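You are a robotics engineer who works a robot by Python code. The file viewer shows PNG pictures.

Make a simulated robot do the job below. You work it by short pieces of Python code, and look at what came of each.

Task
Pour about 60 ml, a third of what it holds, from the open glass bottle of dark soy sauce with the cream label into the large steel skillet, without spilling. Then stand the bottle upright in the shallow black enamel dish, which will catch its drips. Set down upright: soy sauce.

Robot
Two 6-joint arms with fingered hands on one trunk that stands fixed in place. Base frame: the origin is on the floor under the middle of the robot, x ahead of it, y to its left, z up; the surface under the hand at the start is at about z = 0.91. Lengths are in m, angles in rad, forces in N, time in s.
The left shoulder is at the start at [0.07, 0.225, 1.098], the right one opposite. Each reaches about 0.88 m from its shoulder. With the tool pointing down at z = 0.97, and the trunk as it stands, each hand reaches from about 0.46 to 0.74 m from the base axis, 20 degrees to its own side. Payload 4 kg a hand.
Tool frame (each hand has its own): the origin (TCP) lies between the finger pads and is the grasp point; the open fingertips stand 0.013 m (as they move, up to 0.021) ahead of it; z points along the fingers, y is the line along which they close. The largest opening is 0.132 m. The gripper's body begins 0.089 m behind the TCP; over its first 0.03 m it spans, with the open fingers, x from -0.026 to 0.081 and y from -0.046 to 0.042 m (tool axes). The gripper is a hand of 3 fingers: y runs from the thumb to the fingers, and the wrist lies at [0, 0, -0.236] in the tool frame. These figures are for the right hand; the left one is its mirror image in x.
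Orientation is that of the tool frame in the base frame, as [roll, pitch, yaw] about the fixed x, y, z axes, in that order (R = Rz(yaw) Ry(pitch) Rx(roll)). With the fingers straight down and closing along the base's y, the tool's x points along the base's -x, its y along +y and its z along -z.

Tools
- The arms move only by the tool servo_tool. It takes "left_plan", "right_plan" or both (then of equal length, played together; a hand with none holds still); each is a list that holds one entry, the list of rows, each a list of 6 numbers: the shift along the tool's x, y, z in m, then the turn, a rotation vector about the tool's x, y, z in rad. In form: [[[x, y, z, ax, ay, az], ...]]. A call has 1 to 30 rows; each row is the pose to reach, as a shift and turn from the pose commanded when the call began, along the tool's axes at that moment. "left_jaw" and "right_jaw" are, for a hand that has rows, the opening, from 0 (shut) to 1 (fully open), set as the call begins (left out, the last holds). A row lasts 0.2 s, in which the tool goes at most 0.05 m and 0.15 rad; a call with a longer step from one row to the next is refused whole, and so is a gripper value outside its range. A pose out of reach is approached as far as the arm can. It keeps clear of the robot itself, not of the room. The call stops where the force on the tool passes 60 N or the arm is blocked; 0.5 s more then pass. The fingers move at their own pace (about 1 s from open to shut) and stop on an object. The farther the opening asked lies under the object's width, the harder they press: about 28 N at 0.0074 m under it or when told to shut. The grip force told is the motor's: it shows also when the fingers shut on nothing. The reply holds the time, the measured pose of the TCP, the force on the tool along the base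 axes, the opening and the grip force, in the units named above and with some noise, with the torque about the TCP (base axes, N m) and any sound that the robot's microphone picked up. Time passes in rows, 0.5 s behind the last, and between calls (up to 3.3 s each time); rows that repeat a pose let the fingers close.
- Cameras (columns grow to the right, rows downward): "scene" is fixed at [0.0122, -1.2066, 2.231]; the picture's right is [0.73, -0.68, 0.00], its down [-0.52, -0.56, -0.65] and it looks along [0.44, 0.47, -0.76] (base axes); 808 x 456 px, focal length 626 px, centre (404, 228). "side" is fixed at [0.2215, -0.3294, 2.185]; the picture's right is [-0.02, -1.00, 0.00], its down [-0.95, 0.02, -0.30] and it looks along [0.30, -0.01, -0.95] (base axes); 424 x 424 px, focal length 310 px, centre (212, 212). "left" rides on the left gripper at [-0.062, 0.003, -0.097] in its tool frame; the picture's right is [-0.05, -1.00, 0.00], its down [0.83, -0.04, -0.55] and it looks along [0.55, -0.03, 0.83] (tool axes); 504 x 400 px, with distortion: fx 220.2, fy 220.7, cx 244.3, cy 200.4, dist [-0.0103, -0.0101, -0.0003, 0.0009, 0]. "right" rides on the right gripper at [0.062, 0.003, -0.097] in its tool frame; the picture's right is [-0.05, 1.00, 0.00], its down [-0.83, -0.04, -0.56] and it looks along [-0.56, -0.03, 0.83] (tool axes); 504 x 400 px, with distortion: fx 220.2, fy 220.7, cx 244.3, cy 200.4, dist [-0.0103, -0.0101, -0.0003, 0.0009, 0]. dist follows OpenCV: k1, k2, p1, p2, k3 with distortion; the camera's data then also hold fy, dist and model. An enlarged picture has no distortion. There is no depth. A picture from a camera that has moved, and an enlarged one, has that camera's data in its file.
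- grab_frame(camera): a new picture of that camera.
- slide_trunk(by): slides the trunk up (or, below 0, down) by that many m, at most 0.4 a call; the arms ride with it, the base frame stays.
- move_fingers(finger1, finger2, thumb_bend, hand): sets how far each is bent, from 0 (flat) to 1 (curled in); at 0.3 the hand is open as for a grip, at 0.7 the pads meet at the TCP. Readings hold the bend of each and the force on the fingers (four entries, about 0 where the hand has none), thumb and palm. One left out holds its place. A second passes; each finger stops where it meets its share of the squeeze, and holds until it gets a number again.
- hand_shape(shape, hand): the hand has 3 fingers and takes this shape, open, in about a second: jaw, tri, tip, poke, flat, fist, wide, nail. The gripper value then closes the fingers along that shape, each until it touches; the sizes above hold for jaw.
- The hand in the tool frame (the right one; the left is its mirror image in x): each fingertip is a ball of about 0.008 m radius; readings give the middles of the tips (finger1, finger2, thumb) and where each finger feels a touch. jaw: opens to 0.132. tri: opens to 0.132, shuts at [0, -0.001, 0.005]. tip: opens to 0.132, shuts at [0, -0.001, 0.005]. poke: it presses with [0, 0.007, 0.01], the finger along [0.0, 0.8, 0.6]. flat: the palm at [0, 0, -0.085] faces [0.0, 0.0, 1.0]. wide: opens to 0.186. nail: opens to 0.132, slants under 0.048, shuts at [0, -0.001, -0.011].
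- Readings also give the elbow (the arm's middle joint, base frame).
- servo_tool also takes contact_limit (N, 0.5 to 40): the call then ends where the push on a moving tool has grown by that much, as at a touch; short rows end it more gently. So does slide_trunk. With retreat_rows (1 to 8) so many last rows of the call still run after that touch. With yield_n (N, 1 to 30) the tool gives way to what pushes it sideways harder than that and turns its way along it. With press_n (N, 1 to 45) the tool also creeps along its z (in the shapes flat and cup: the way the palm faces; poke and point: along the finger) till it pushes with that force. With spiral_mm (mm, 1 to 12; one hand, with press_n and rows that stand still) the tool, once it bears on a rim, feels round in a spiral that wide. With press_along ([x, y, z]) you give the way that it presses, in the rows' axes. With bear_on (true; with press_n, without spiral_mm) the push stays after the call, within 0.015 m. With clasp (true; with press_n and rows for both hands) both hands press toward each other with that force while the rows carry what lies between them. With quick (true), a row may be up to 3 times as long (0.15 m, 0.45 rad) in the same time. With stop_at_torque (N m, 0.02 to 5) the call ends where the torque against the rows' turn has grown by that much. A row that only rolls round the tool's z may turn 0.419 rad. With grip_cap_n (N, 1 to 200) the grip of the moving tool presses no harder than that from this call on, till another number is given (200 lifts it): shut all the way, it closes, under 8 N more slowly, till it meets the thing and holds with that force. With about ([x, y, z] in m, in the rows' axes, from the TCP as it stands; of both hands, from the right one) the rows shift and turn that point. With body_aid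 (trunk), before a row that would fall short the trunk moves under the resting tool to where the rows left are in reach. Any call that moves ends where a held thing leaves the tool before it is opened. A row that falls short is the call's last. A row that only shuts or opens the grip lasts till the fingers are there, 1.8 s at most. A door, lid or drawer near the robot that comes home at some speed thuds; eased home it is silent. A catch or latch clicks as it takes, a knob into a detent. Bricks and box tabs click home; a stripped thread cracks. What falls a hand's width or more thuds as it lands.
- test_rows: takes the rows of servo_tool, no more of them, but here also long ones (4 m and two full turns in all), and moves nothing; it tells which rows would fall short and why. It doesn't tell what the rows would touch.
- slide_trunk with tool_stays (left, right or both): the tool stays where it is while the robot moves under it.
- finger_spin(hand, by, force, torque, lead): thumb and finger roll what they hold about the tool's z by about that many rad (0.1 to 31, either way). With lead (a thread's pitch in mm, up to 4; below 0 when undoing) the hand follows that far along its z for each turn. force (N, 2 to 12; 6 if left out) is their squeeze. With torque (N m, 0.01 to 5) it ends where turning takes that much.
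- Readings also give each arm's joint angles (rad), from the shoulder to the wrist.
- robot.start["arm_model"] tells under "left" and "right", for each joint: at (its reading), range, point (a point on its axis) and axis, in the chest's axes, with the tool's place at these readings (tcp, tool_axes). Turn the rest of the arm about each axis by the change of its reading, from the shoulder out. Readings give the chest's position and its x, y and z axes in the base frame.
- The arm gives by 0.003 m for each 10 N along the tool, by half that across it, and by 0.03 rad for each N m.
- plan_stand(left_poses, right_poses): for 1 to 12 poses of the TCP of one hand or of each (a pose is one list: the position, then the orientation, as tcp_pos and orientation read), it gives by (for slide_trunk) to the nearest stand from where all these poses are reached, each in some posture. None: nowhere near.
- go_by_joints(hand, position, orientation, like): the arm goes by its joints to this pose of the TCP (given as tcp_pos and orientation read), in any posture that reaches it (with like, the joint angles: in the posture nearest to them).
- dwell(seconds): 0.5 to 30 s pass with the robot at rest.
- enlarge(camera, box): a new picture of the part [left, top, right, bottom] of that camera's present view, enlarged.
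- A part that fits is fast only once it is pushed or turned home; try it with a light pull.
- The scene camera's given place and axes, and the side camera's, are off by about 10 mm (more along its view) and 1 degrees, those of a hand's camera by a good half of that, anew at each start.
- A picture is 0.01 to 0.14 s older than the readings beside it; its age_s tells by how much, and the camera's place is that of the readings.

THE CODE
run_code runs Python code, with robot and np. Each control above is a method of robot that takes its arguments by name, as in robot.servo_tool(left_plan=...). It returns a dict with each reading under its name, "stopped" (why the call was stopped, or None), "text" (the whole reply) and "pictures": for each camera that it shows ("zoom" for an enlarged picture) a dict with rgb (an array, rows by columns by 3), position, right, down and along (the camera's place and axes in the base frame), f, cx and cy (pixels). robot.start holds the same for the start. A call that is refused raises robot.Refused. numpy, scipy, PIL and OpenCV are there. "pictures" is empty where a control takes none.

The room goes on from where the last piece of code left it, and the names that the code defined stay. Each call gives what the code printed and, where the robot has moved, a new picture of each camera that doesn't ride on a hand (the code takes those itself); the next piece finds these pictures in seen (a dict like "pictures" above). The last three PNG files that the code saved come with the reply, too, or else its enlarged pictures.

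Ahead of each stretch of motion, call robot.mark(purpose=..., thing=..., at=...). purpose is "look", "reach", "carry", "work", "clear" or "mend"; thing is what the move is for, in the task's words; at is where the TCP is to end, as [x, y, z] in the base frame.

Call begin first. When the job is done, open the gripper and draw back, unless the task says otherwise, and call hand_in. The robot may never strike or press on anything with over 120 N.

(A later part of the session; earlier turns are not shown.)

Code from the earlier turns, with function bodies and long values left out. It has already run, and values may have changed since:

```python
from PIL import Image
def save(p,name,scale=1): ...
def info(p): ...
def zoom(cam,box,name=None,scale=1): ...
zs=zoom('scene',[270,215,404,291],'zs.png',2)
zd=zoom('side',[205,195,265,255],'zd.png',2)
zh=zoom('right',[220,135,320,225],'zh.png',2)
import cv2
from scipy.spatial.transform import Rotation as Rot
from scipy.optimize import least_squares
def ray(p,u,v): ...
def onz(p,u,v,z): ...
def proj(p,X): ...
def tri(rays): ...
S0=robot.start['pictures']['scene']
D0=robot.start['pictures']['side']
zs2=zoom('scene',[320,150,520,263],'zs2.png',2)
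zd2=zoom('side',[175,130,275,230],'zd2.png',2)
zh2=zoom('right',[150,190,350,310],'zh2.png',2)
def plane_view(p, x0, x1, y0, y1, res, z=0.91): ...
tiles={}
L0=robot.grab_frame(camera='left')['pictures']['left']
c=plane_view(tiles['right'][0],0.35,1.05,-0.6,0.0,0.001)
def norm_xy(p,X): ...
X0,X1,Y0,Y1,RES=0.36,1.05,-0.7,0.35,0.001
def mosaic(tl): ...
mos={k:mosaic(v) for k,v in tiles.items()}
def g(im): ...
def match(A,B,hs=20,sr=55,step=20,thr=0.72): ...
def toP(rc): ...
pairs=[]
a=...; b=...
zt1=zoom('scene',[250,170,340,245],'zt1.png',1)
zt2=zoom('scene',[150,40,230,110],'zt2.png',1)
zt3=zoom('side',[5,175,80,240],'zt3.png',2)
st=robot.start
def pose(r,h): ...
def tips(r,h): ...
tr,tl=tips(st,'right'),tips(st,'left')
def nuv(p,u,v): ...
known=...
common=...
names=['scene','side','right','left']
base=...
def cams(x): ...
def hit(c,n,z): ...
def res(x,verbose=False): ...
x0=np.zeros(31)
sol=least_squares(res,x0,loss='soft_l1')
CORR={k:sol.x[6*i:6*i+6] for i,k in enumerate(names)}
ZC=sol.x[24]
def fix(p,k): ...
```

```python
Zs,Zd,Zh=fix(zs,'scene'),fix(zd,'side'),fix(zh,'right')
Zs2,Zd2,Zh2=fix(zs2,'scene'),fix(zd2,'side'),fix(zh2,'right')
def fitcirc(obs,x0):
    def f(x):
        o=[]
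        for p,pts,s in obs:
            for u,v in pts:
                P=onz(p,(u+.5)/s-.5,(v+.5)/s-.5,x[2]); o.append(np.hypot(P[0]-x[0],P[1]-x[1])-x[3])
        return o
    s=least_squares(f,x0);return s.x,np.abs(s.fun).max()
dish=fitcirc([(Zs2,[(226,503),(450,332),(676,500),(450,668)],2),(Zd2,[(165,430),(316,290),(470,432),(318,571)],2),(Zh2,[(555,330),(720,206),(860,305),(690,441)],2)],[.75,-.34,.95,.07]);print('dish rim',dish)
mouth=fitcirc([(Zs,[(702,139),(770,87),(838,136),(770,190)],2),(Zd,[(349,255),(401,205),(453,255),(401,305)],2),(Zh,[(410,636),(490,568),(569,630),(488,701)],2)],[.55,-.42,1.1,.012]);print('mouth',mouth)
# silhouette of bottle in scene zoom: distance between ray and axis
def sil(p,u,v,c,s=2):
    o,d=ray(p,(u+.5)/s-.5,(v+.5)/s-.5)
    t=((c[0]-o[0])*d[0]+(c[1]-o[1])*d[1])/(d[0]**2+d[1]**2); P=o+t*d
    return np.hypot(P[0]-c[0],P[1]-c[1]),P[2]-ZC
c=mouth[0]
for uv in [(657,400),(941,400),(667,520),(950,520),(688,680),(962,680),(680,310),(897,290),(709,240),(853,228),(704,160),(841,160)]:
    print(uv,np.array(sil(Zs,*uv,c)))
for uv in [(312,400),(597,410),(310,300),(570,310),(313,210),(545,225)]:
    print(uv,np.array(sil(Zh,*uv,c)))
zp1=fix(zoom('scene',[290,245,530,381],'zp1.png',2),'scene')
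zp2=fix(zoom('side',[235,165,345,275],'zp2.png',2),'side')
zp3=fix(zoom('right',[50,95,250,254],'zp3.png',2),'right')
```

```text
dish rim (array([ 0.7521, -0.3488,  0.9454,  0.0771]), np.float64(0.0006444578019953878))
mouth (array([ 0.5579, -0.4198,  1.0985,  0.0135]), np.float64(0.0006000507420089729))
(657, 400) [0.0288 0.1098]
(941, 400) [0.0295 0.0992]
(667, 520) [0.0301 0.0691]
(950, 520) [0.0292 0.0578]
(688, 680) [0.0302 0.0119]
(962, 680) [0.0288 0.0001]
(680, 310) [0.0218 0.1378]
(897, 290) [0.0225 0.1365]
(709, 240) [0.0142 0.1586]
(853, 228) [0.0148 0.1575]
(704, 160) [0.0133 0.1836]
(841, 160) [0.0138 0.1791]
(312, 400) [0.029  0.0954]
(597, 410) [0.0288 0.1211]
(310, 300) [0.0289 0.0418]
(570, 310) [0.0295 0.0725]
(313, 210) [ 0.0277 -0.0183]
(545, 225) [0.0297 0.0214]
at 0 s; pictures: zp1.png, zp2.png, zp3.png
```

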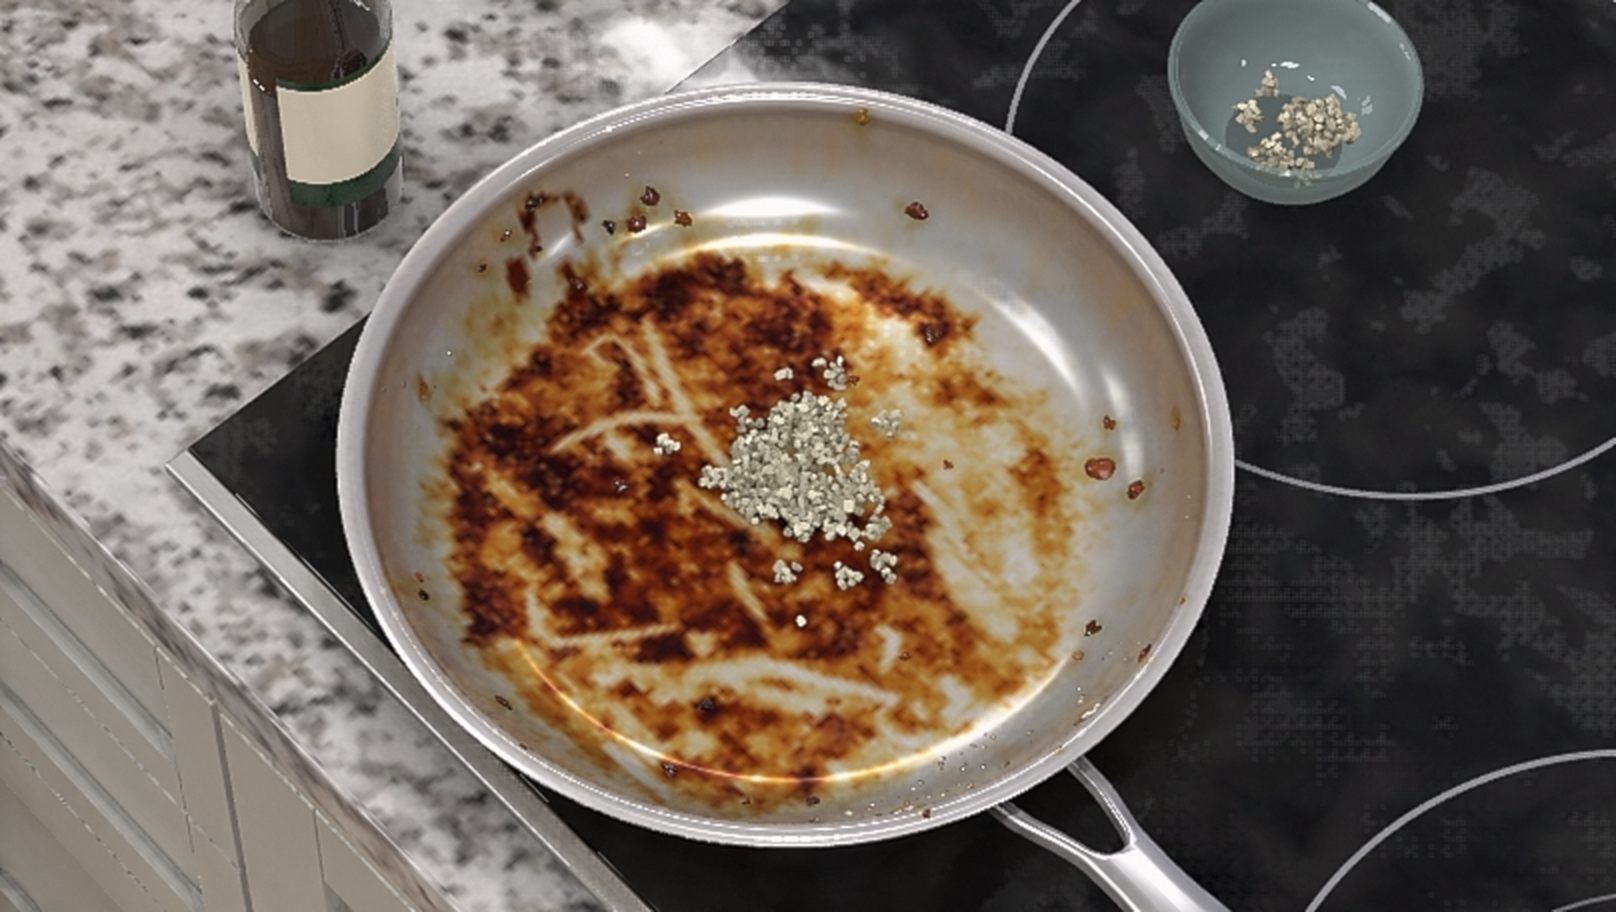

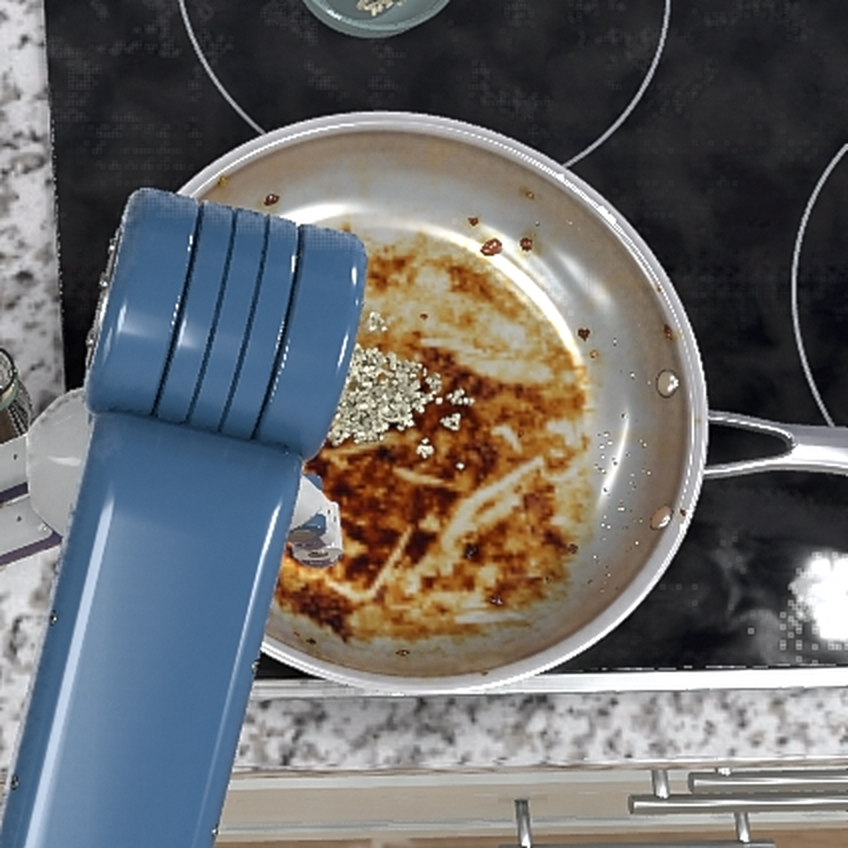

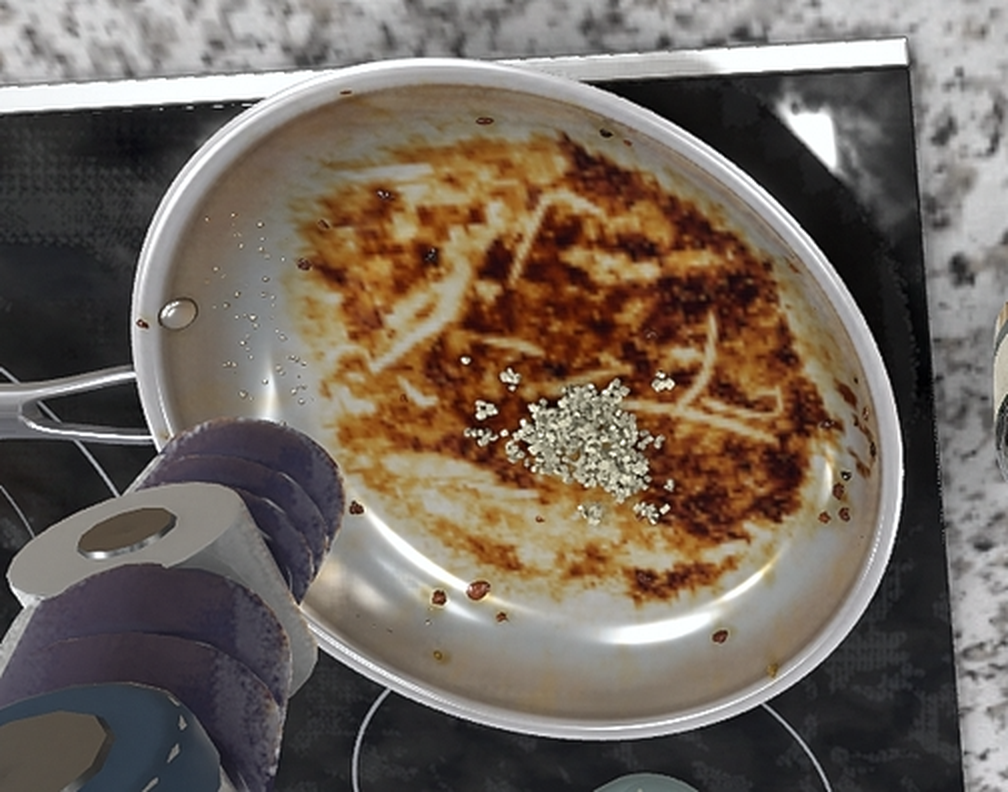

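```python
pan=fitcirc([(zp1,[(336,470),(790,82),(1235,470),(790,848)],2),(zp2,[(385,111),(709,420),(415,695),(600,190)],2),(zp3,[(131,320),(430,58),(904,470),(610,740)],2)],[.58,-.65,.96,.15]);print('pan',pan)
print('pan floor',tri([ray(zp1,400.5,310.5),ray(zp2,230,233),ray(zp3,233,180)]))
zb=fix(zoom('scene',[305,218,371,286]),'scene')
print(zb['rgb'].shape, zb['f'])
def overlay(p,circs,name,s=3,crop=None):
    im=np.array(Image.fromarray(p['rgb']).resize((p['rgb'].shape[1]*s,p['rgb'].shape[0]*s),Image.LANCZOS))
    for (cx,cy,z,r,col) in circs:
        t=np.linspace(0,2*np.pi,72)
        uv=(proj(p,np.c_[cx+r*np.cos(t),cy+r*np.sin(t),np.full(72,z)])+.5)*s-.5
        for u,v in uv: cv2.circle(im,(int(round(u)),int(round(v))),1,col,-1)
    if crop: im=im[crop[1]:crop[3],crop[0]:crop[2]]
    Image.fromarray(im).save(name)
B=np.array([0.5579,-0.4198])
overlay(zb,[],'zb0.png',3,(800,0,1600,1368))
overlay(zb,[(*B,ZC,0.0295,(255,0,0)),(*B,ZC+.088,0.027,(0,255,0)),(*B,ZC+.115,0.0295,(0,0,255)),(*B,ZC+.16,0.0135,(255,255,0)),(*B,1.0985,0.0135,(255,0,255))],'zb.png',3,(800,0,1600,1368))
```

```text
pan (array([ 0.5828, -0.6502,  0.966 ,  0.161 ]), np.float64(0.001359739394751952))
pan floor (array([ 0.5536, -0.6894,  0.9204]), [np.float64(0.00021178940236335288), np.float64(0.0010766150461750232), np.float64(0.0009072422632752558)])
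(456, 808, 3) 4200.7
at 0 s; pictures: zb0.png, zb.png
```

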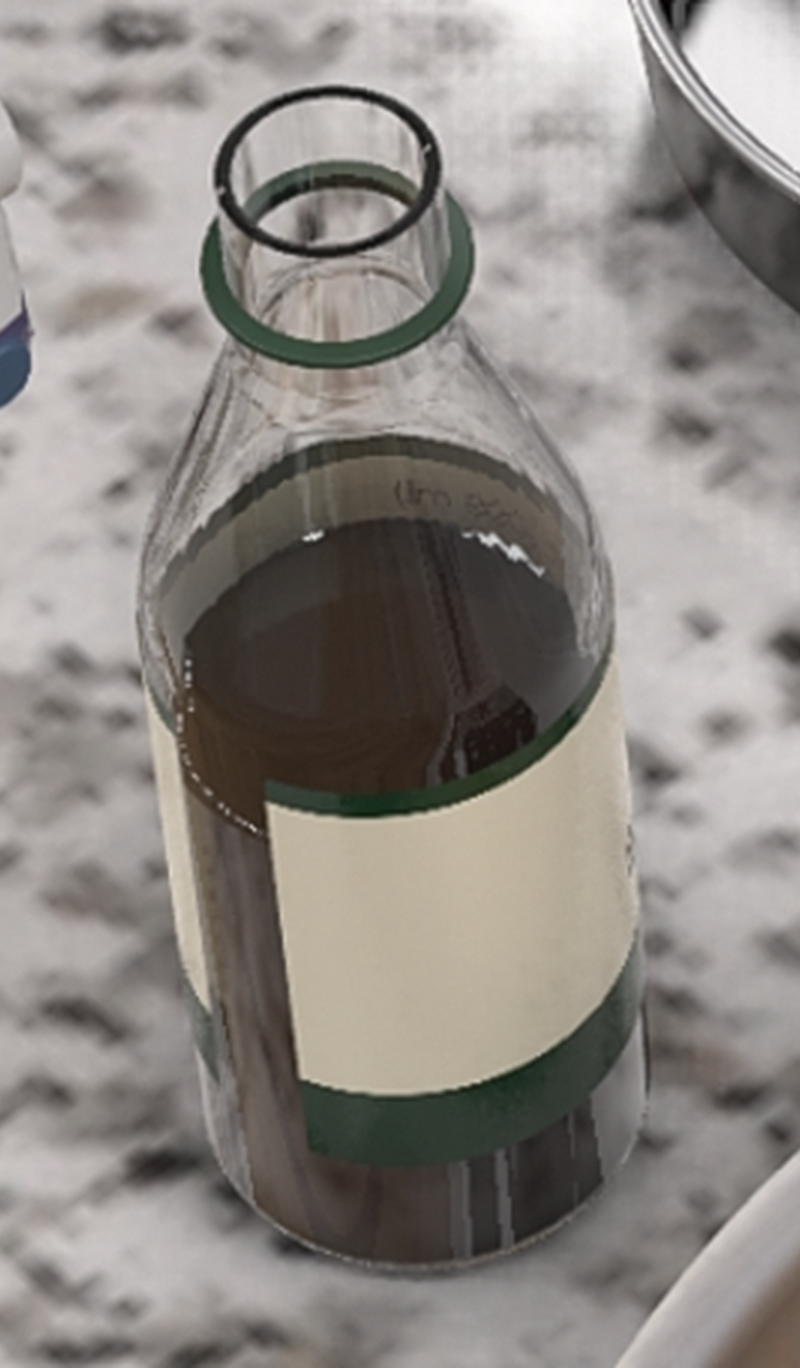

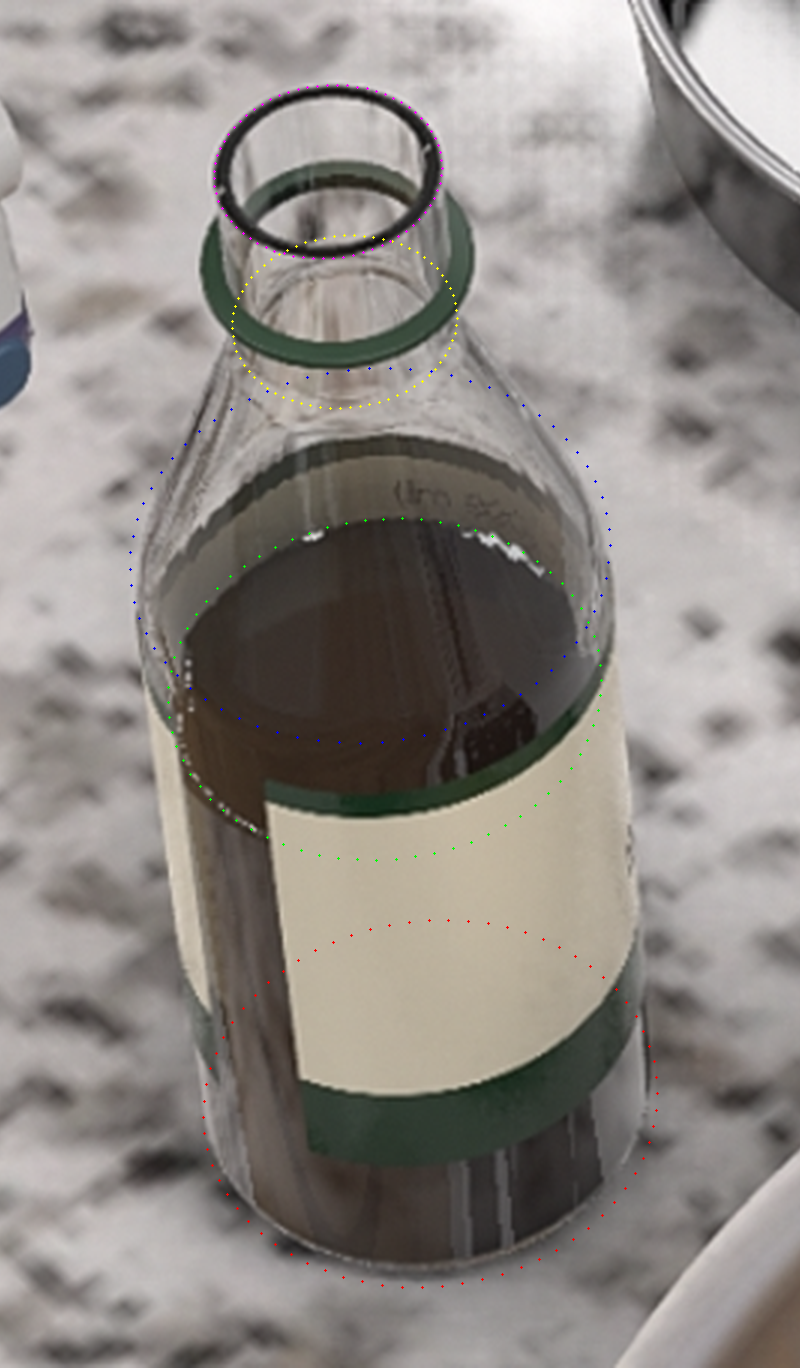

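```python
AM=st['arm_model']['right']
q0=np.array(AM['at']);PT=np.array(AM['point']);AX=np.array(AM['axis']);RG=np.array(AM['range'])
def chest(r): return np.array(r['chest position']),np.array(r['chest axes']).T
def fk(q,ch=None,allp=False):
    R=np.eye(3);t=np.zeros(3);pts=[]
    for i in range(7):
        pts.append(R@PT[i]+t)
        if i==2: continue
        Ri=Rot.from_rotvec(AX[i]/np.linalg.norm(AX[i])*(q[i]-q0[i])).as_matrix()
        t=t+R@(PT[i]-Ri@PT[i]);R=R@Ri
    p=R@np.array(AM['tcp'])+t;Rt=R@np.array(AM['tool_axes']).T
    cp,cR=ch if ch is not None else chest(st)
    if allp: return cp+cR@p,cR@Rt,cp+np.array(pts)@cR.T
    return cp+cR@p,cR@Rt
print(fk(q0),pose(st,'right'))
idx=[0,1,3,4,5,6]
def ik(p,R,qi,ch=None):
    def f(x):
        q=np.zeros(7);q[idx]=x;a,b=fk(q,ch)
        return np.r_[a-p,0.3*Rot.from_matrix(b@R.T).as_rotvec()]
    s=least_squares(f,np.clip(np.array(qi)[idx],RG[idx,0]+1e-4,RG[idx,1]-1e-4),bounds=(RG[idx,0],RG[idx,1]))
    q=np.zeros(7);q[idx]=s.x;return q,np.linalg.norm(s.fun)
def Rside(az,roll=0):
    z=np.array([np.cos(az),np.sin(az),0]);x=np.array([0,0,1.]);y=np.cross(z,x)
    return np.stack([x,y,z],1)@Rot.from_rotvec([0,0,roll]).as_matrix()
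rng=np.random.default_rng(0)
def allik(p,R,ch=None):
    out=[]
    for k in range(25):
        q,e=ik(p,R,rng.uniform(RG[:,0],RG[:,1]),ch)
        if e<1e-4 and not any(np.abs(q-o).max()<.02 for o in out): out.append(q)
    return out
for az in (0,-15,-25):
    a=np.radians(az);R=Rside(a);G=np.r_[B,0.985]
    print('az',az)
    for nm,p,Rr in [('pre',G-0.09*R[:,2],R),('grasp',G,R),('pour',np.array([.58,-.50,1.045]),Rside(a,1.5)),('dish',np.array([.752,-.349,.99]),R)]:
        print(' ',nm,[np.round(q,2) for q in allik(p,Rr)])
P,_=tri([ray(fix(zt2,'scene'),183,57),ray(fix(zt3,'side'),95,240)]);pl,Rl=pose(st,'left');print('box',(P-pl)@Rl,_)
# retention
def prof(Ri=0.0266,zb=0.006,z1=0.108,z2=0.156,rn=0.0115,H=0.188):
    z=np.linspace(zb,H,900);s=np.clip((z-z1)/(z2-z1),0,1)
    r=Ri+(rn-Ri)*(0.5*s+0.5*(3*s*s-2*s**3))
    return z,r
def retain(th,pr,h=0):
    z,r=pr;H=z[-1];rn=r[-1]
    y=-rn+((H-z)*np.cos(th)+h)/np.sin(th);u=np.clip(y/r,-1,1)
    A=r*r*(np.arcsin(u)+u*np.sqrt(1-u*u)+np.pi/2)
    return np.trapezoid(A,z)*1e6
pr=prof();print('cap',np.trapezoid(np.pi*pr[1]**2,pr[0])*1e6,'fill',np.pi*.0266**2*.082e6)
for d in range(78,91): print(d,round(retain(np.radians(d),pr),1))
```

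```text
(array([ 0.4053, -0.455 ,  1.2835]), array([[-0.9994, -0.0038, -0.0324],
       [-0.0038,  1.    , -0.0021],
       [ 0.0325, -0.0019, -0.9994]])) (array([ 0.4305, -0.4554,  1.2761]), array([[-0.9986, -0.0017, -0.053 ],
       [-0.0016,  1.    , -0.0017],
       [ 0.053 , -0.0016, -0.9986]]))
az 0
  pre []
  grasp []
  pour []
  dish [array([ 2.2 ,  0.39,  0.  ,  1.67, -0.37,  1.03,  1.53]), array([ 2.2 ,  0.39,  0.  ,  1.67,  2.77, -1.03, -1.61])]
az -15
  pre []
  grasp []
  pour []
  dish [array([2.18, 0.2 , 0.  , 1.69, 0.11, 1.1 , 1.41])]
az -25
  pre []
  grasp [array([ 2.46,  0.83,  0.  ,  2.32, -0.14,  1.53,  0.96])]
  pour []
  dish [array([2.16, 0.07, 0.  , 1.64, 0.42, 1.11, 1.33]), array([ 2.16,  0.07,  0.  ,  1.64, -2.72, -1.11, -1.81])]
box [ 0.035   0.0001 -0.1209] [np.float64(0.0003281493293053538), np.float64(0.0003281493293050735)]
cap 298.23112171052026 fill 182.27495443386752
78 225.3
79 213.8
80 201.2
81 187.9
82 174.2
83 160.1
84 145.8
85 131.5
86 117.2
87 103.0
88 89.1
89 75.6
90 62.6
at 0 s; pictures: none, as the robot has not moved
```

```python
cp0,cR0=chest(st)
def CH(dz=0,r=None):
    cp,cR=chest(st if r is None else r)
    return cp+np.array([0,0,dz])+cR@(cp0-np.array([0,0,1.0966])),cR@cR0
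print(fk(q0,CH())[0],pose(st,'right')[0])
Sf,Df=fix(S0,'scene'),fix(D0,'side')
print('hood top',tri([ray(Sf,330,5),ray(Df,291,112)]),'bottom',tri([ray(Sf,331,43),ray(Df,283,135)]))
for dz in (0,0.08,0.16):
  for az in (-10,-20,-30,-40):
    a=np.radians(az);R=Rside(a);G=np.r_[B,0.985]
    print('dz',dz,'az',az)
    for nm,p,Rr in [('pre',G-0.07*R[:,2],R),('grasp',G,R),('pour',np.array([.60,-.53,1.045]),Rside(a,1.5))]:
        s=[ik(p,Rr,qi,CH(dz)) for qi in ([2.2,.6,0,2.1,0,1.5,1.0],[2.2,.6,0,2.1,-2.7,-1.5,-1.8],[2.2,.6,0,2.1,2.7,-1.5,-1.8])]
        print('   ',nm,[(np.round(q[idx],2).tolist(),round(float(e),3)) for q,e in s if e<0.05])
```

```text
[ 0.4295 -0.4555  1.2757] [ 0.4305 -0.4554  1.2761]
hood top (array([ 0.5579, -0.4789,  1.7039]), [np.float64(0.0009321808823450233), np.float64(0.0009321808823448498)]) bottom (array([ 0.5528, -0.4795,  1.6359]), [np.float64(0.0007790746543443897), np.float64(0.0007790746543442058)])
dz 0 az -10
    pre []
    grasp [([2.71, 1.57, 2.32, -0.54, 1.07, 0.39], 0.028), ([2.71, 1.57, 2.32, 2.6, -1.07, -2.75], 0.028)]
    pour []
dz 0 az -20
    pre [([2.58, 1.57, 2.51, -0.58, 1.42, 0.34], 0.027), ([2.58, 1.57, 2.51, 2.56, -1.42, -2.8], 0.027)]
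    grasp [([2.74, 1.57, 2.39, -0.42, 1.23, 0.31], 0.001), ([2.74, 1.57, 2.39, 2.72, -1.23, -2.84], 0.001)]
    pour [([2.97, 1.56, 2.06, -0.24, 0.92, 1.74], 0.034), ([2.95, 1.55, 2.06, 2.86, -0.92, -1.37], 0.035)]
dz 0 az -30
    pre [([2.35, 0.51, 2.51, 0.14, 1.89, 1.27], 0.019), ([2.34, 0.37, 2.51, -2.86, -1.88, -1.75], 0.021), ([2.41, 0.98, 2.51, 2.86, -1.8, -2.31], 0.03)]
    grasp [([2.46, 0.72, 2.38, 0.0, 1.66, 1.04], 0.0), ([2.41, 0.42, 2.36, -2.86, -1.66, -1.86], 0.024), ([2.55, 1.13, 2.4, 2.86, -1.55, -2.44], 0.023)]
    pour [([2.97, 1.52, 2.13, -0.16, 1.11, 1.71], 0.007), ([2.97, 1.63, 2.12, 2.86, -1.09, -1.46], 0.018)]
dz 0 az -40
    pre [([2.38, -0.04, 2.5, 0.73, 1.66, 1.69], 0.0), ([2.38, -0.04, 2.5, -2.42, -1.66, -1.46], 0.0)]
    grasp [([2.39, 0.33, 2.32, 0.45, 1.66, 1.35], 0.0), ([2.39, 0.34, 2.32, -2.69, -1.66, -1.79], 0.0)]
    pour [([2.7, 0.99, 2.12, 0.07, 1.36, 2.21], 0.0), ([2.64, 0.76, 2.09, -2.86, -1.37, -0.79], 0.025), ([2.97, 1.65, 2.16, 2.86, -1.24, -1.5], 0.033)]
dz 0.08 az -10
    pre [([2.29, 1.57, 2.36, -0.92, 1.29, 0.61], 0.025), ([2.29, 1.57, 2.36, 2.22, -1.29, -2.53], 0.025)]
    grasp [([2.4, 1.41, 2.22, -0.78, 1.16, 0.74], 0.0), ([2.39, 1.41, 2.22, 2.36, -1.17, -2.39], 0.0)]
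    pour [([2.7, 1.57, 1.9, -0.79, 0.73, 2.25], 0.033), ([2.7, 1.57, 1.9, 2.35, -0.73, -0.89], 0.033)]
dz 0.08 az -20
    pre [([2.17, 1.11, 2.44, -0.59, 1.74, 0.83], 0.0), ([2.17, 1.11, 2.44, 2.55, -1.74, -2.31], 0.0)]
    grasp [([2.19, 0.88, 2.25, -0.39, 1.63, 1.06], 0.0), ([2.19, 0.88, 2.25, 2.75, -1.63, -2.09], 0.0)]
    pour [([2.73, 1.57, 2.01, -0.53, 0.92, 2.01], 0.014), ([2.73, 1.57, 2.01, 2.61, -0.92, -1.13], 0.014)]
dz 0.08 az -30
    pre [([2.06, 0.41, 2.42, 0.17, 2.01, 1.46], 0.001), ([2.05, 0.32, 2.42, -2.86, -2.0, -1.59], 0.007), ([2.13, 0.82, 2.46, 2.86, -1.94, -2.07], 0.027)]
    grasp [([2.12, 0.53, 2.24, 0.05, 1.78, 1.32], 0.0), ([2.1, 0.34, 2.22, -2.86, -1.78, -1.68], 0.021), ([2.2, 0.85, 2.27, 2.86, -1.7, -2.07], 0.03)]
    pour [([2.54, 1.21, 2.06, -0.31, 1.25, 2.25], 0.0), ([2.54, 1.21, 2.06, 2.83, -1.25, -0.89], 0.0)]
dz 0.08 az -40
    pre [([2.07, -0.03, 2.35, 0.74, 1.79, 1.79], 0.0), ([2.07, -0.03, 2.35, -2.4, -1.79, -1.35], 0.0)]
    grasp [([2.1, 0.26, 2.19, 0.47, 1.74, 1.52], 0.0), ([2.1, 0.26, 2.19, -2.67, -1.74, -1.63], 0.0)]
    pour [([2.39, 0.84, 2.05, 0.03, 1.47, 2.51], 0.0), ([2.33, 0.62, 2.01, -2.86, -1.48, -0.51], 0.03), ([2.54, 1.23, 2.09, 2.86, -1.36, -0.92], 0.034)]
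dz 0.16 az -10
    pre [([1.88, 1.04, 2.19, -0.82, 1.71, 1.06], 0.0), ([1.87, 1.04, 2.19, 2.32, -1.71, -2.08], 0.0)]
    grasp [([1.89, 0.82, 2.03, -0.61, 1.65, 1.25], 0.0), ([1.89, 0.82, 2.03, 2.54, -1.65, -1.89], 0.0)]
    pour [([2.65, 1.76, 1.84, -1.02, 0.63, 2.31], 0.0), ([2.37, 1.38, 1.84, 2.19, -0.95, -0.54], 0.0)]
dz 0.16 az -20
    pre [([1.79, 0.64, 2.23, -0.31, 2.01, 1.31], 0.002), ([1.77, 0.23, 2.21, -2.86, -2.01, -1.49], 0.049), ([1.79, 0.64, 2.23, 2.83, -2.01, -1.83], 0.002)]
    grasp [([1.85, 0.6, 2.06, -0.23, 1.8, 1.37], 0.0), ([1.86, 0.63, 2.06, 2.86, -1.78, -1.8], 0.005)]
    pour [([2.22, 1.13, 1.9, -0.6, 1.25, 2.6], 0.0), ([2.22, 1.12, 1.9, 2.54, -1.25, -0.54], 0.0)]
dz 0.16 az -30
    pre [([1.78, 0.25, 2.21, 0.32, 2.01, 1.66], 0.006), ([1.78, 0.25, 2.21, -2.83, -2.01, -1.48], 0.006), ([1.85, 0.69, 2.28, 2.86, -2.0, -1.86], 0.045)]
    grasp [([1.83, 0.38, 2.05, 0.16, 1.83, 1.52], 0.0), ([1.82, 0.3, 2.03, -2.86, -1.82, -1.57], 0.014), ([1.92, 0.72, 2.11, 2.86, -1.77, -1.85], 0.046)]
    pour [([2.13, 0.89, 1.93, -0.26, 1.45, 2.67], 0.0), ([2.14, 0.9, 1.93, 2.86, -1.44, -0.47], 0.002)]
dz 0.16 az -40
    pre [([1.79, -0.02, 2.15, 0.75, 1.85, 1.83], 0.0), ([1.79, -0.02, 2.15, -2.39, -1.85, -1.31], 0.0)]
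    grasp [([1.83, 0.19, 2.0, 0.52, 1.76, 1.63], 0.0), ([1.83, 0.19, 2.0, -2.62, -1.76, -1.52], 0.0)]
    pour [([2.08, 0.67, 1.91, 0.08, 1.54, 2.77], 0.0), ([2.04, 0.53, 1.88, -2.86, -1.55, -0.3], 0.025), ([2.2, 0.99, 1.97, 2.86, -1.46, -0.56], 0.043)]
at 0 s; pictures: none, as the robot has not moved
```

```python
w1=fix(zoom('scene',[235,165,365,260],'w1.png',2),'scene')
w2=fix(zoom('side',[135,175,215,255],'w2.png',2),'side')
w3=fix(zoom('scene',[230,85,360,215],'w3.png',2),'scene')
PAN=pan[0][:2];DISH=dish[0][:2]
qi=[2.4,0,0,2.3,-2.5,-1.6,-1.5]
for az in (-40,-45,-50,-55):
    a=np.radians(az);R=Rside(a);G=np.r_[B,0.988]
    Rp=Rside(a,1.5);m=np.r_[PAN,1.05]-0.02*R[:,1]
    print('az',az)
    for nm,p,Rr in [('prehi',G-0.08*R[:,2]+[0,0,.03],R),('pre',G-0.06*R[:,2],R),('grasp',G,R),('lift',G+[0,0,.08],R),('pour',m-0.11*Rp[:,0],Rp)]:
        q,e=ik(p,Rr,qi,CH());print('   ',nm,np.round(p,3),np.round(q[idx],2),round(e,4))
for az in (-20,-23,-26,-30):
    q,e=ik(np.r_[DISH,.992],Rside(np.radians(az)),qi,CH());print('dish',az,np.round(q[idx],2),round(e,4))
```

```text
az -40
    prehi [ 0.497 -0.368  1.018] [ 2.49 -0.17  2.51 -2.32 -1.52 -1.45] 0.0146
    pre [ 0.512 -0.381  0.988] [ 2.39  0.04  2.48 -2.47 -1.67 -1.52] 0.0
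    grasp [ 0.558 -0.42   0.988] [ 2.4   0.34  2.33 -2.69 -1.66 -1.8 ] 0.0
    lift [ 0.558 -0.42   1.068] [ 2.7   0.39  2.39 -2.66 -1.51 -1.99] 0.0
    pour [ 0.666 -0.551  1.042] [ 2.48  0.65  1.83 -2.86 -1.19 -0.68] 0.0121
az -45
    prehi [ 0.501 -0.363  1.018] [ 2.53 -0.36  2.51 -2.16 -1.34 -1.39] 0.0
    pre [ 0.515 -0.377  0.988] [ 2.4  -0.15  2.43 -2.26 -1.52 -1.46] 0.0
    grasp [ 0.558 -0.42   0.988] [ 2.38  0.2   2.29 -2.5  -1.6  -1.72] 0.0
    lift [ 0.558 -0.42   1.068] [ 2.67  0.22  2.35 -2.47 -1.47 -1.9 ] 0.0
    pour [ 0.674 -0.559  1.042] [ 2.43  0.61  1.77 -2.8  -1.2  -0.66] 0.0
az -50
    prehi [ 0.506 -0.359  1.018] [ 2.53 -0.4   2.43 -2.04 -1.27 -1.46] 0.0083
    pre [ 0.519 -0.374  0.988] [ 2.4  -0.29  2.36 -2.08 -1.39 -1.47] 0.0
    grasp [ 0.558 -0.42   0.988] [ 2.37  0.09  2.24 -2.33 -1.54 -1.69] 0.0
    lift [ 0.558 -0.42   1.068] [ 2.64  0.1   2.3  -2.31 -1.41 -1.86] 0.0
    pour [ 0.682 -0.567  1.042] [ 2.38  0.53  1.69 -2.66 -1.2  -0.67] 0.0
az -55
    prehi [ 0.512 -0.354  1.018] [ 2.51 -0.4   2.35 -1.93 -1.25 -1.55] 0.0174
    pre [ 0.523 -0.371  0.988] [ 2.4  -0.37  2.29 -1.92 -1.31 -1.53] 0.0
    grasp [ 0.558 -0.42   0.988] [ 2.35  0.    2.18 -2.18 -1.48 -1.7 ] 0.0
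    lift [ 0.558 -0.42   1.068] [ 2.61  0.    2.24 -2.15 -1.37 -1.86] 0.0
    pour [ 0.689 -0.576  1.042] [ 2.32  0.47  1.59 -2.52 -1.19 -0.69] 0.0
dish -20 [ 2.24  0.13  1.76 -2.86 -1.15 -1.77] 0.0037
dish -23 [ 2.23  0.1   1.75 -2.79 -1.16 -1.78] 0.0
dish -26 [ 2.22  0.06  1.73 -2.7  -1.15 -1.8 ] 0.0
dish -30 [ 2.21  0.01  1.7  -2.58 -1.15 -1.83] 0.0
at 0 s; pictures: w1.png, w2.png, w3.png
```

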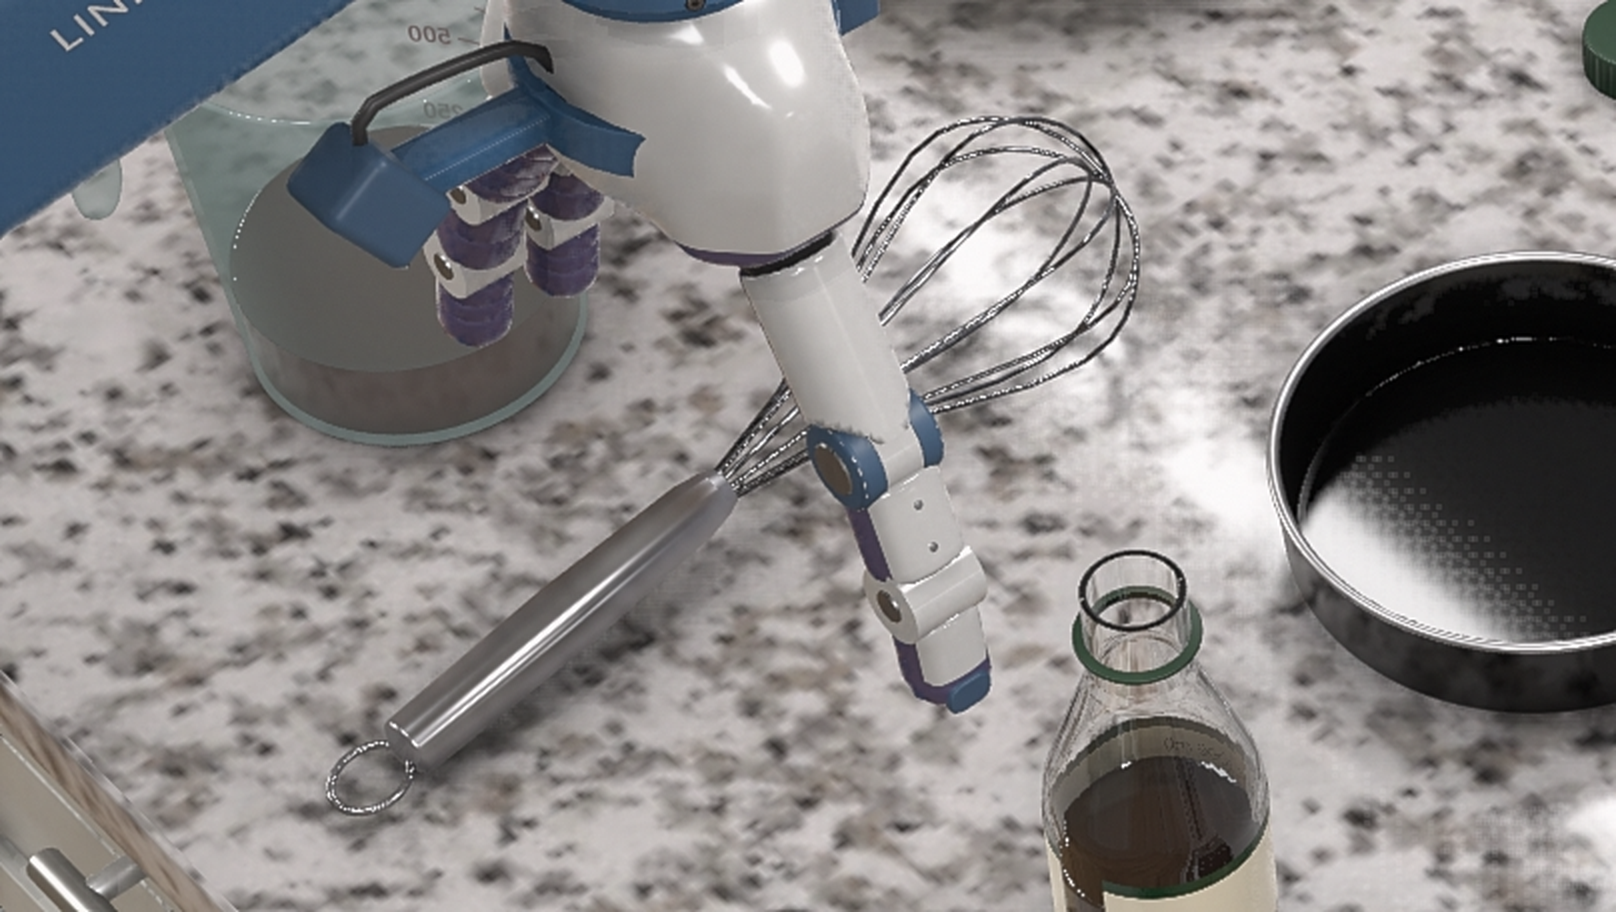

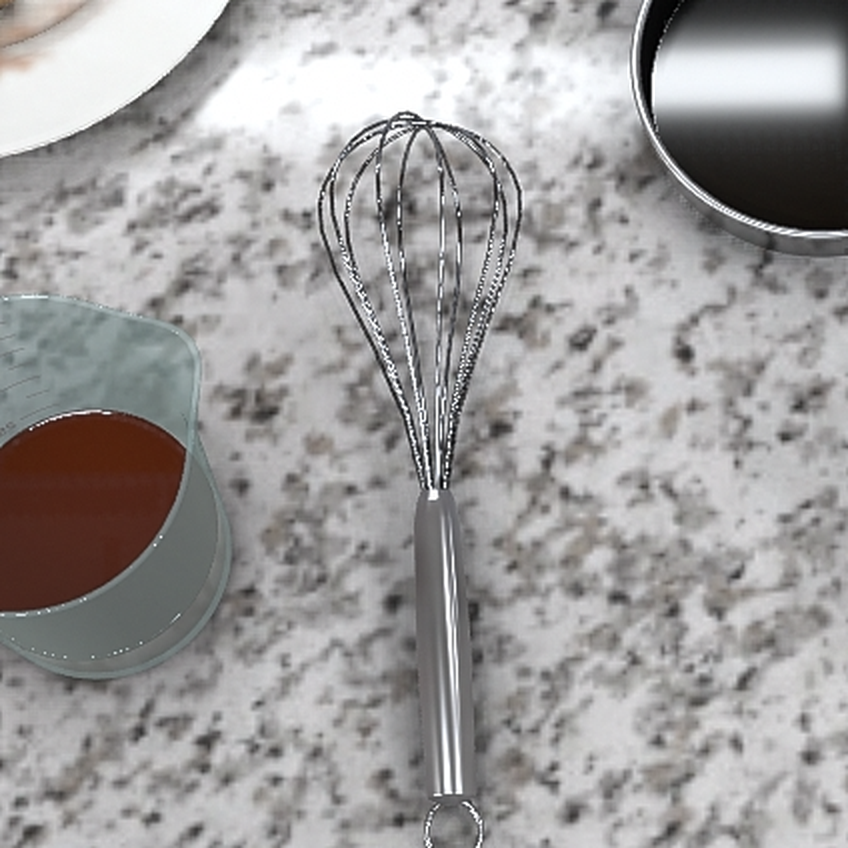

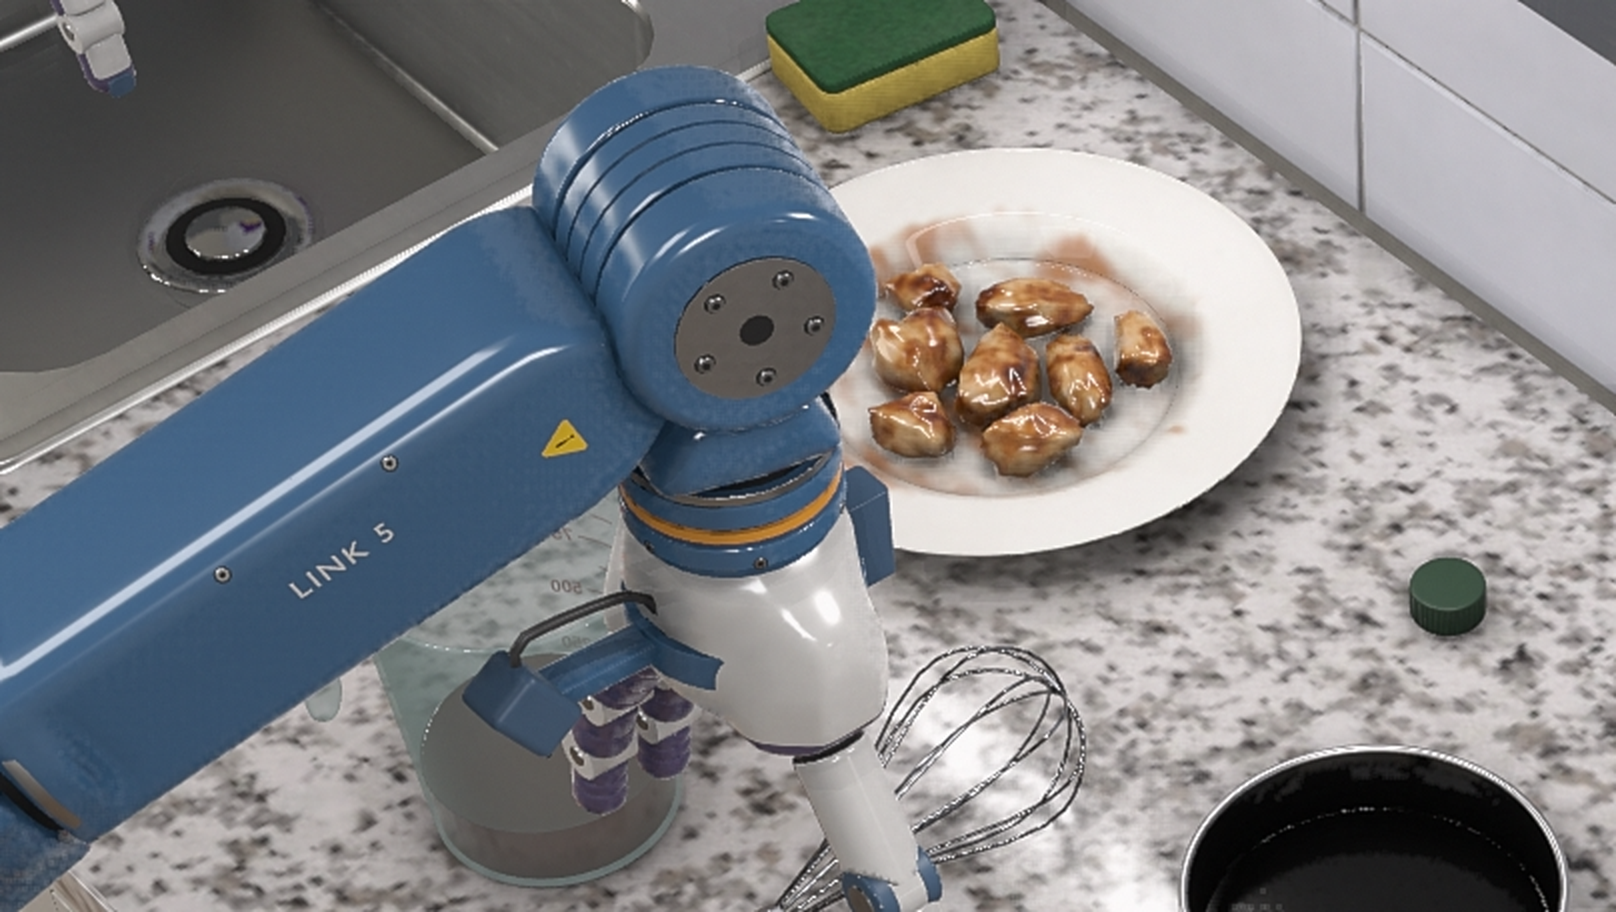

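```python
for nm,a,b in [('handle front',(728,483),(433,492)),('handle rear',(403,742),(452,797)),('tip',(1092,172),(415,122))]:
    print(nm,tri([ray(w1,a[0]/2,a[1]/2),ray(w2,b[0]/2,b[1]/2)]))
from scipy.spatial.transform import Slerp
def rows_from(P0,R0,poses):
    return [[*map(float,R0.T@(p-P0)),*map(float,Rot.from_matrix(R0.T@R).as_rotvec())] for p,R in poses]
def steps(P0,R0,poses):
    pp=[(P0,R0)]+list(poses)
    return max(np.linalg.norm(b[0]-a[0]) for a,b in zip(pp,pp[1:])),max(Rot.from_matrix(a[1].T@b[1]).magnitude() for a,b in zip(pp,pp[1:]))
def ease(n,a=0.25,b=0.25):
    t=(np.arange(n)+.5)/n
    v=np.minimum(1,np.minimum(t/a if a else 1,(1-t)/b if b else 1));v=np.sin(v*np.pi/2)
    return np.cumsum(v)/v.sum()
def handpts(op=0.132):
    h=op/2+.008;P=[]
    for x,s in((.012,1),(-.012,1),(0,-1)):
        a,b,c=np.array([x,s*.03,-.085]),np.array([x,s*(.03+.5*h),-.04]),np.array([x,s*h,.012])
        for t in np.linspace(0,1,5): P+= [np.r_[a+(b-a)*t,.013],np.r_[b+(c-b)*t,.011]]
    P+=[[0,.015,-.11,.03],[0,-.015,-.11,.03],[0,0,-.15,.045],[0,0,-.19,.04],[0,.02,-.236,.045],[0,-.02,-.236,.045],[.062,0,-.1,.025]]
    return np.array(P)
def clear(p,R,op=0.132,Bc=None):
    Bc=B if Bc is None else Bc
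    hp=handpts(op);W=p+hp[:,:3]@R.T;r=hp[:,3]
    zz=np.linspace(0,.188,40);rr=np.interp(zz,[0,.108,.158,.188],[.0295,.0295,.0165,.0135])
    d=np.hypot(W[:,0]-Bc[0],W[:,1]-Bc[1])
    cb=(np.hypot(np.maximum(d[:,None]-rr,0),W[:,2:3]-ZC-zz).min(1)-r).min()
    cp=(np.hypot(np.hypot(*(W[:,:2]-PAN).T)-.159,W[:,2]-.964)-r-.003).min()
    return np.array([cb,cp,(W[:,2]-r-ZC).min()])
AZ=np.radians(-45);RG_=Rside(AZ);G=np.r_[B,0.988]
PRE=G-0.045*RG_[:,2]+[0,0,0.03]
Pc,Rc=pose(st,'right')
sl=Slerp([0,1],Rot.from_matrix([Rc,RG_]))
N=28;s=ease(N,.15,.25)
def bez(P,t):
    P=[np.array(x,float) for x in P]
    while len(P)>1: P=[a+(b-a)*t for a,b in zip(P,P[1:])]
    return P[0]
path=[]
for t in s:
    tr_=min(1,t/0.88); tr_=tr_ if tr_<.85 else .85+.15*(1-(1-(tr_-.85)/.15)**1)
    path.append((bez([Pc,[.47,-.43,1.24],[.515,-.385,1.16],PRE],t),sl(tr_).as_matrix()))
print(steps(Pc,Rc,path))
q=q0.copy()
for p,R in path:
    q,e=ik(p,R,q,CH());print(np.round(p,3),np.round(q[idx],2),round(e,4),np.round(clear(p,R,.11),3))
print(robot.test_rows(right_plan=[rows_from(Pc,Rc,path)])['text'])
```

```text
handle front (array([ 0.5767, -0.194 ,  0.9339]), [np.float64(0.0012284238403247937), np.float64(0.001228423840324867)])
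handle rear (array([ 0.457 , -0.2018,  0.9238]), [np.float64(0.00036124152116473175), np.float64(0.00036124152116466594)])
tip (array([ 0.7216, -0.1869,  0.9569]), [np.float64(0.0003262870817865967), np.float64(0.00032628708178640315)])
(np.float64(0.015467054238669996), 0.12223285798957899)
[ 0.431 -0.455  1.275] [ 2.97  0.44  0.96 -0.5  -1.99 -1.87] 0.0044 [0.184 0.289 0.34 ]
[ 0.434 -0.453  1.273] [ 2.97  0.42  0.99 -0.53 -1.97 -1.9 ] 0.0037 [0.18  0.289 0.335]
[ 0.438 -0.45   1.269] [ 2.97  0.39  1.04 -0.56 -1.94 -1.96] 0.0031 [0.173 0.288 0.326]
[ 0.443 -0.447  1.263] [ 2.97  0.35  1.1  -0.61 -1.9  -2.01] 0.0031 [0.166 0.287 0.316]
[ 0.448 -0.443  1.257] [ 2.97  0.31  1.16 -0.65 -1.85 -2.07] 0.0038 [0.159 0.285 0.306]
[ 0.453 -0.44   1.251] [ 2.97  0.27  1.23 -0.69 -1.79 -2.12] 0.005 [0.152 0.276 0.296]
[ 0.458 -0.436  1.244] [ 2.97  0.23  1.3  -0.73 -1.74 -2.16] 0.0067 [0.144 0.267 0.285]
[ 0.463 -0.432  1.237] [ 2.97  0.18  1.37 -0.77 -1.67 -2.19] 0.0087 [0.137 0.258 0.275]
[ 0.468 -0.428  1.229] [ 2.97  0.14  1.44 -0.81 -1.61 -2.22] 0.0109 [0.13  0.248 0.264]
[ 0.473 -0.424  1.22 ] [ 2.97  0.09  1.52 -0.86 -1.54 -2.24] 0.013 [0.124 0.238 0.254]
[ 0.478 -0.42   1.211] [ 2.97  0.05  1.6  -0.9  -1.46 -2.25] 0.0149 [0.117 0.228 0.244]
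[ 0.482 -0.416  1.202] [ 2.97  0.    1.68 -0.96 -1.39 -2.25] 0.0164 [0.11  0.218 0.234]
[ 0.487 -0.413  1.192] [ 2.97 -0.05  1.77 -1.02 -1.31 -2.24] 0.0172 [0.104 0.208 0.225]
[ 0.491 -0.409  1.181] [ 2.97 -0.09  1.86 -1.09 -1.23 -2.21] 0.0171 [0.096 0.197 0.215]
[ 0.495 -0.406  1.17 ] [ 2.97 -0.14  1.95 -1.18 -1.15 -2.17] 0.0158 [0.084 0.186 0.206]
[ 0.499 -0.403  1.158] [ 2.97 -0.19  2.04 -1.28 -1.08 -2.11] 0.013 [0.071 0.176 0.196]
[ 0.503 -0.4    1.146] [ 2.97 -0.23  2.14 -1.41 -1.02 -2.04] 0.0084 [0.058 0.165 0.187]
[ 0.507 -0.397  1.133] [ 2.97 -0.26  2.23 -1.55 -0.97 -1.95] 0.0019 [0.045 0.153 0.178]
[ 0.51  -0.395  1.12 ] [ 2.94 -0.27  2.3  -1.71 -0.98 -1.84] 0.0 [0.036 0.142 0.168]
[ 0.514 -0.393  1.106] [ 2.89 -0.26  2.36 -1.89 -1.03 -1.74] 0.0 [0.031 0.131 0.159]
[ 0.517 -0.391  1.091] [ 2.82 -0.21  2.42 -2.06 -1.14 -1.68] 0.0 [0.034 0.12  0.145]
[ 0.519 -0.39   1.076] [ 2.75 -0.12  2.46 -2.22 -1.29 -1.66] 0.0 [0.039 0.108 0.124]
[ 0.521 -0.389  1.061] [ 2.68 -0.05  2.48 -2.32 -1.41 -1.67] 0.0 [0.038 0.097 0.105]
[ 0.523 -0.388  1.047] [ 2.62 -0.05  2.46 -2.32 -1.44 -1.64] 0.0 [0.036 0.086 0.092]
[ 0.525 -0.388  1.035] [ 2.57 -0.05  2.45 -2.32 -1.47 -1.62] 0.0 [0.033 0.078 0.08 ]
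[ 0.525 -0.388  1.026] [ 2.54 -0.05  2.44 -2.32 -1.49 -1.6 ] 0.0 [0.031 0.072 0.07 ]
[ 0.526 -0.388  1.02 ] [ 2.51 -0.05  2.43 -2.32 -1.5  -1.59] 0.0 [0.031 0.069 0.065]
[ 0.526 -0.388  1.018] [ 2.51 -0.05  2.43 -2.32 -1.5  -1.59] 0.0 [0.031 0.068 0.063]
right hand would fall short: row 17, 18, 19, 20, 21, 22, 23, 24, 25, 26, 27, 28 (row 17: the arm would meet the robot's body; short by 0.014 m and 0.122 rad; another posture of the arm reaches the last pose; with body_aid the robot looks for a place from which the rows are in reach)
right fingertips at the last pose, as now bent (base frame): [[0.476, -0.443, 1.03], [0.476, -0.443, 1.006], [0.581, -0.337, 1.018]]
at 0 s; pictures: scene, side
```

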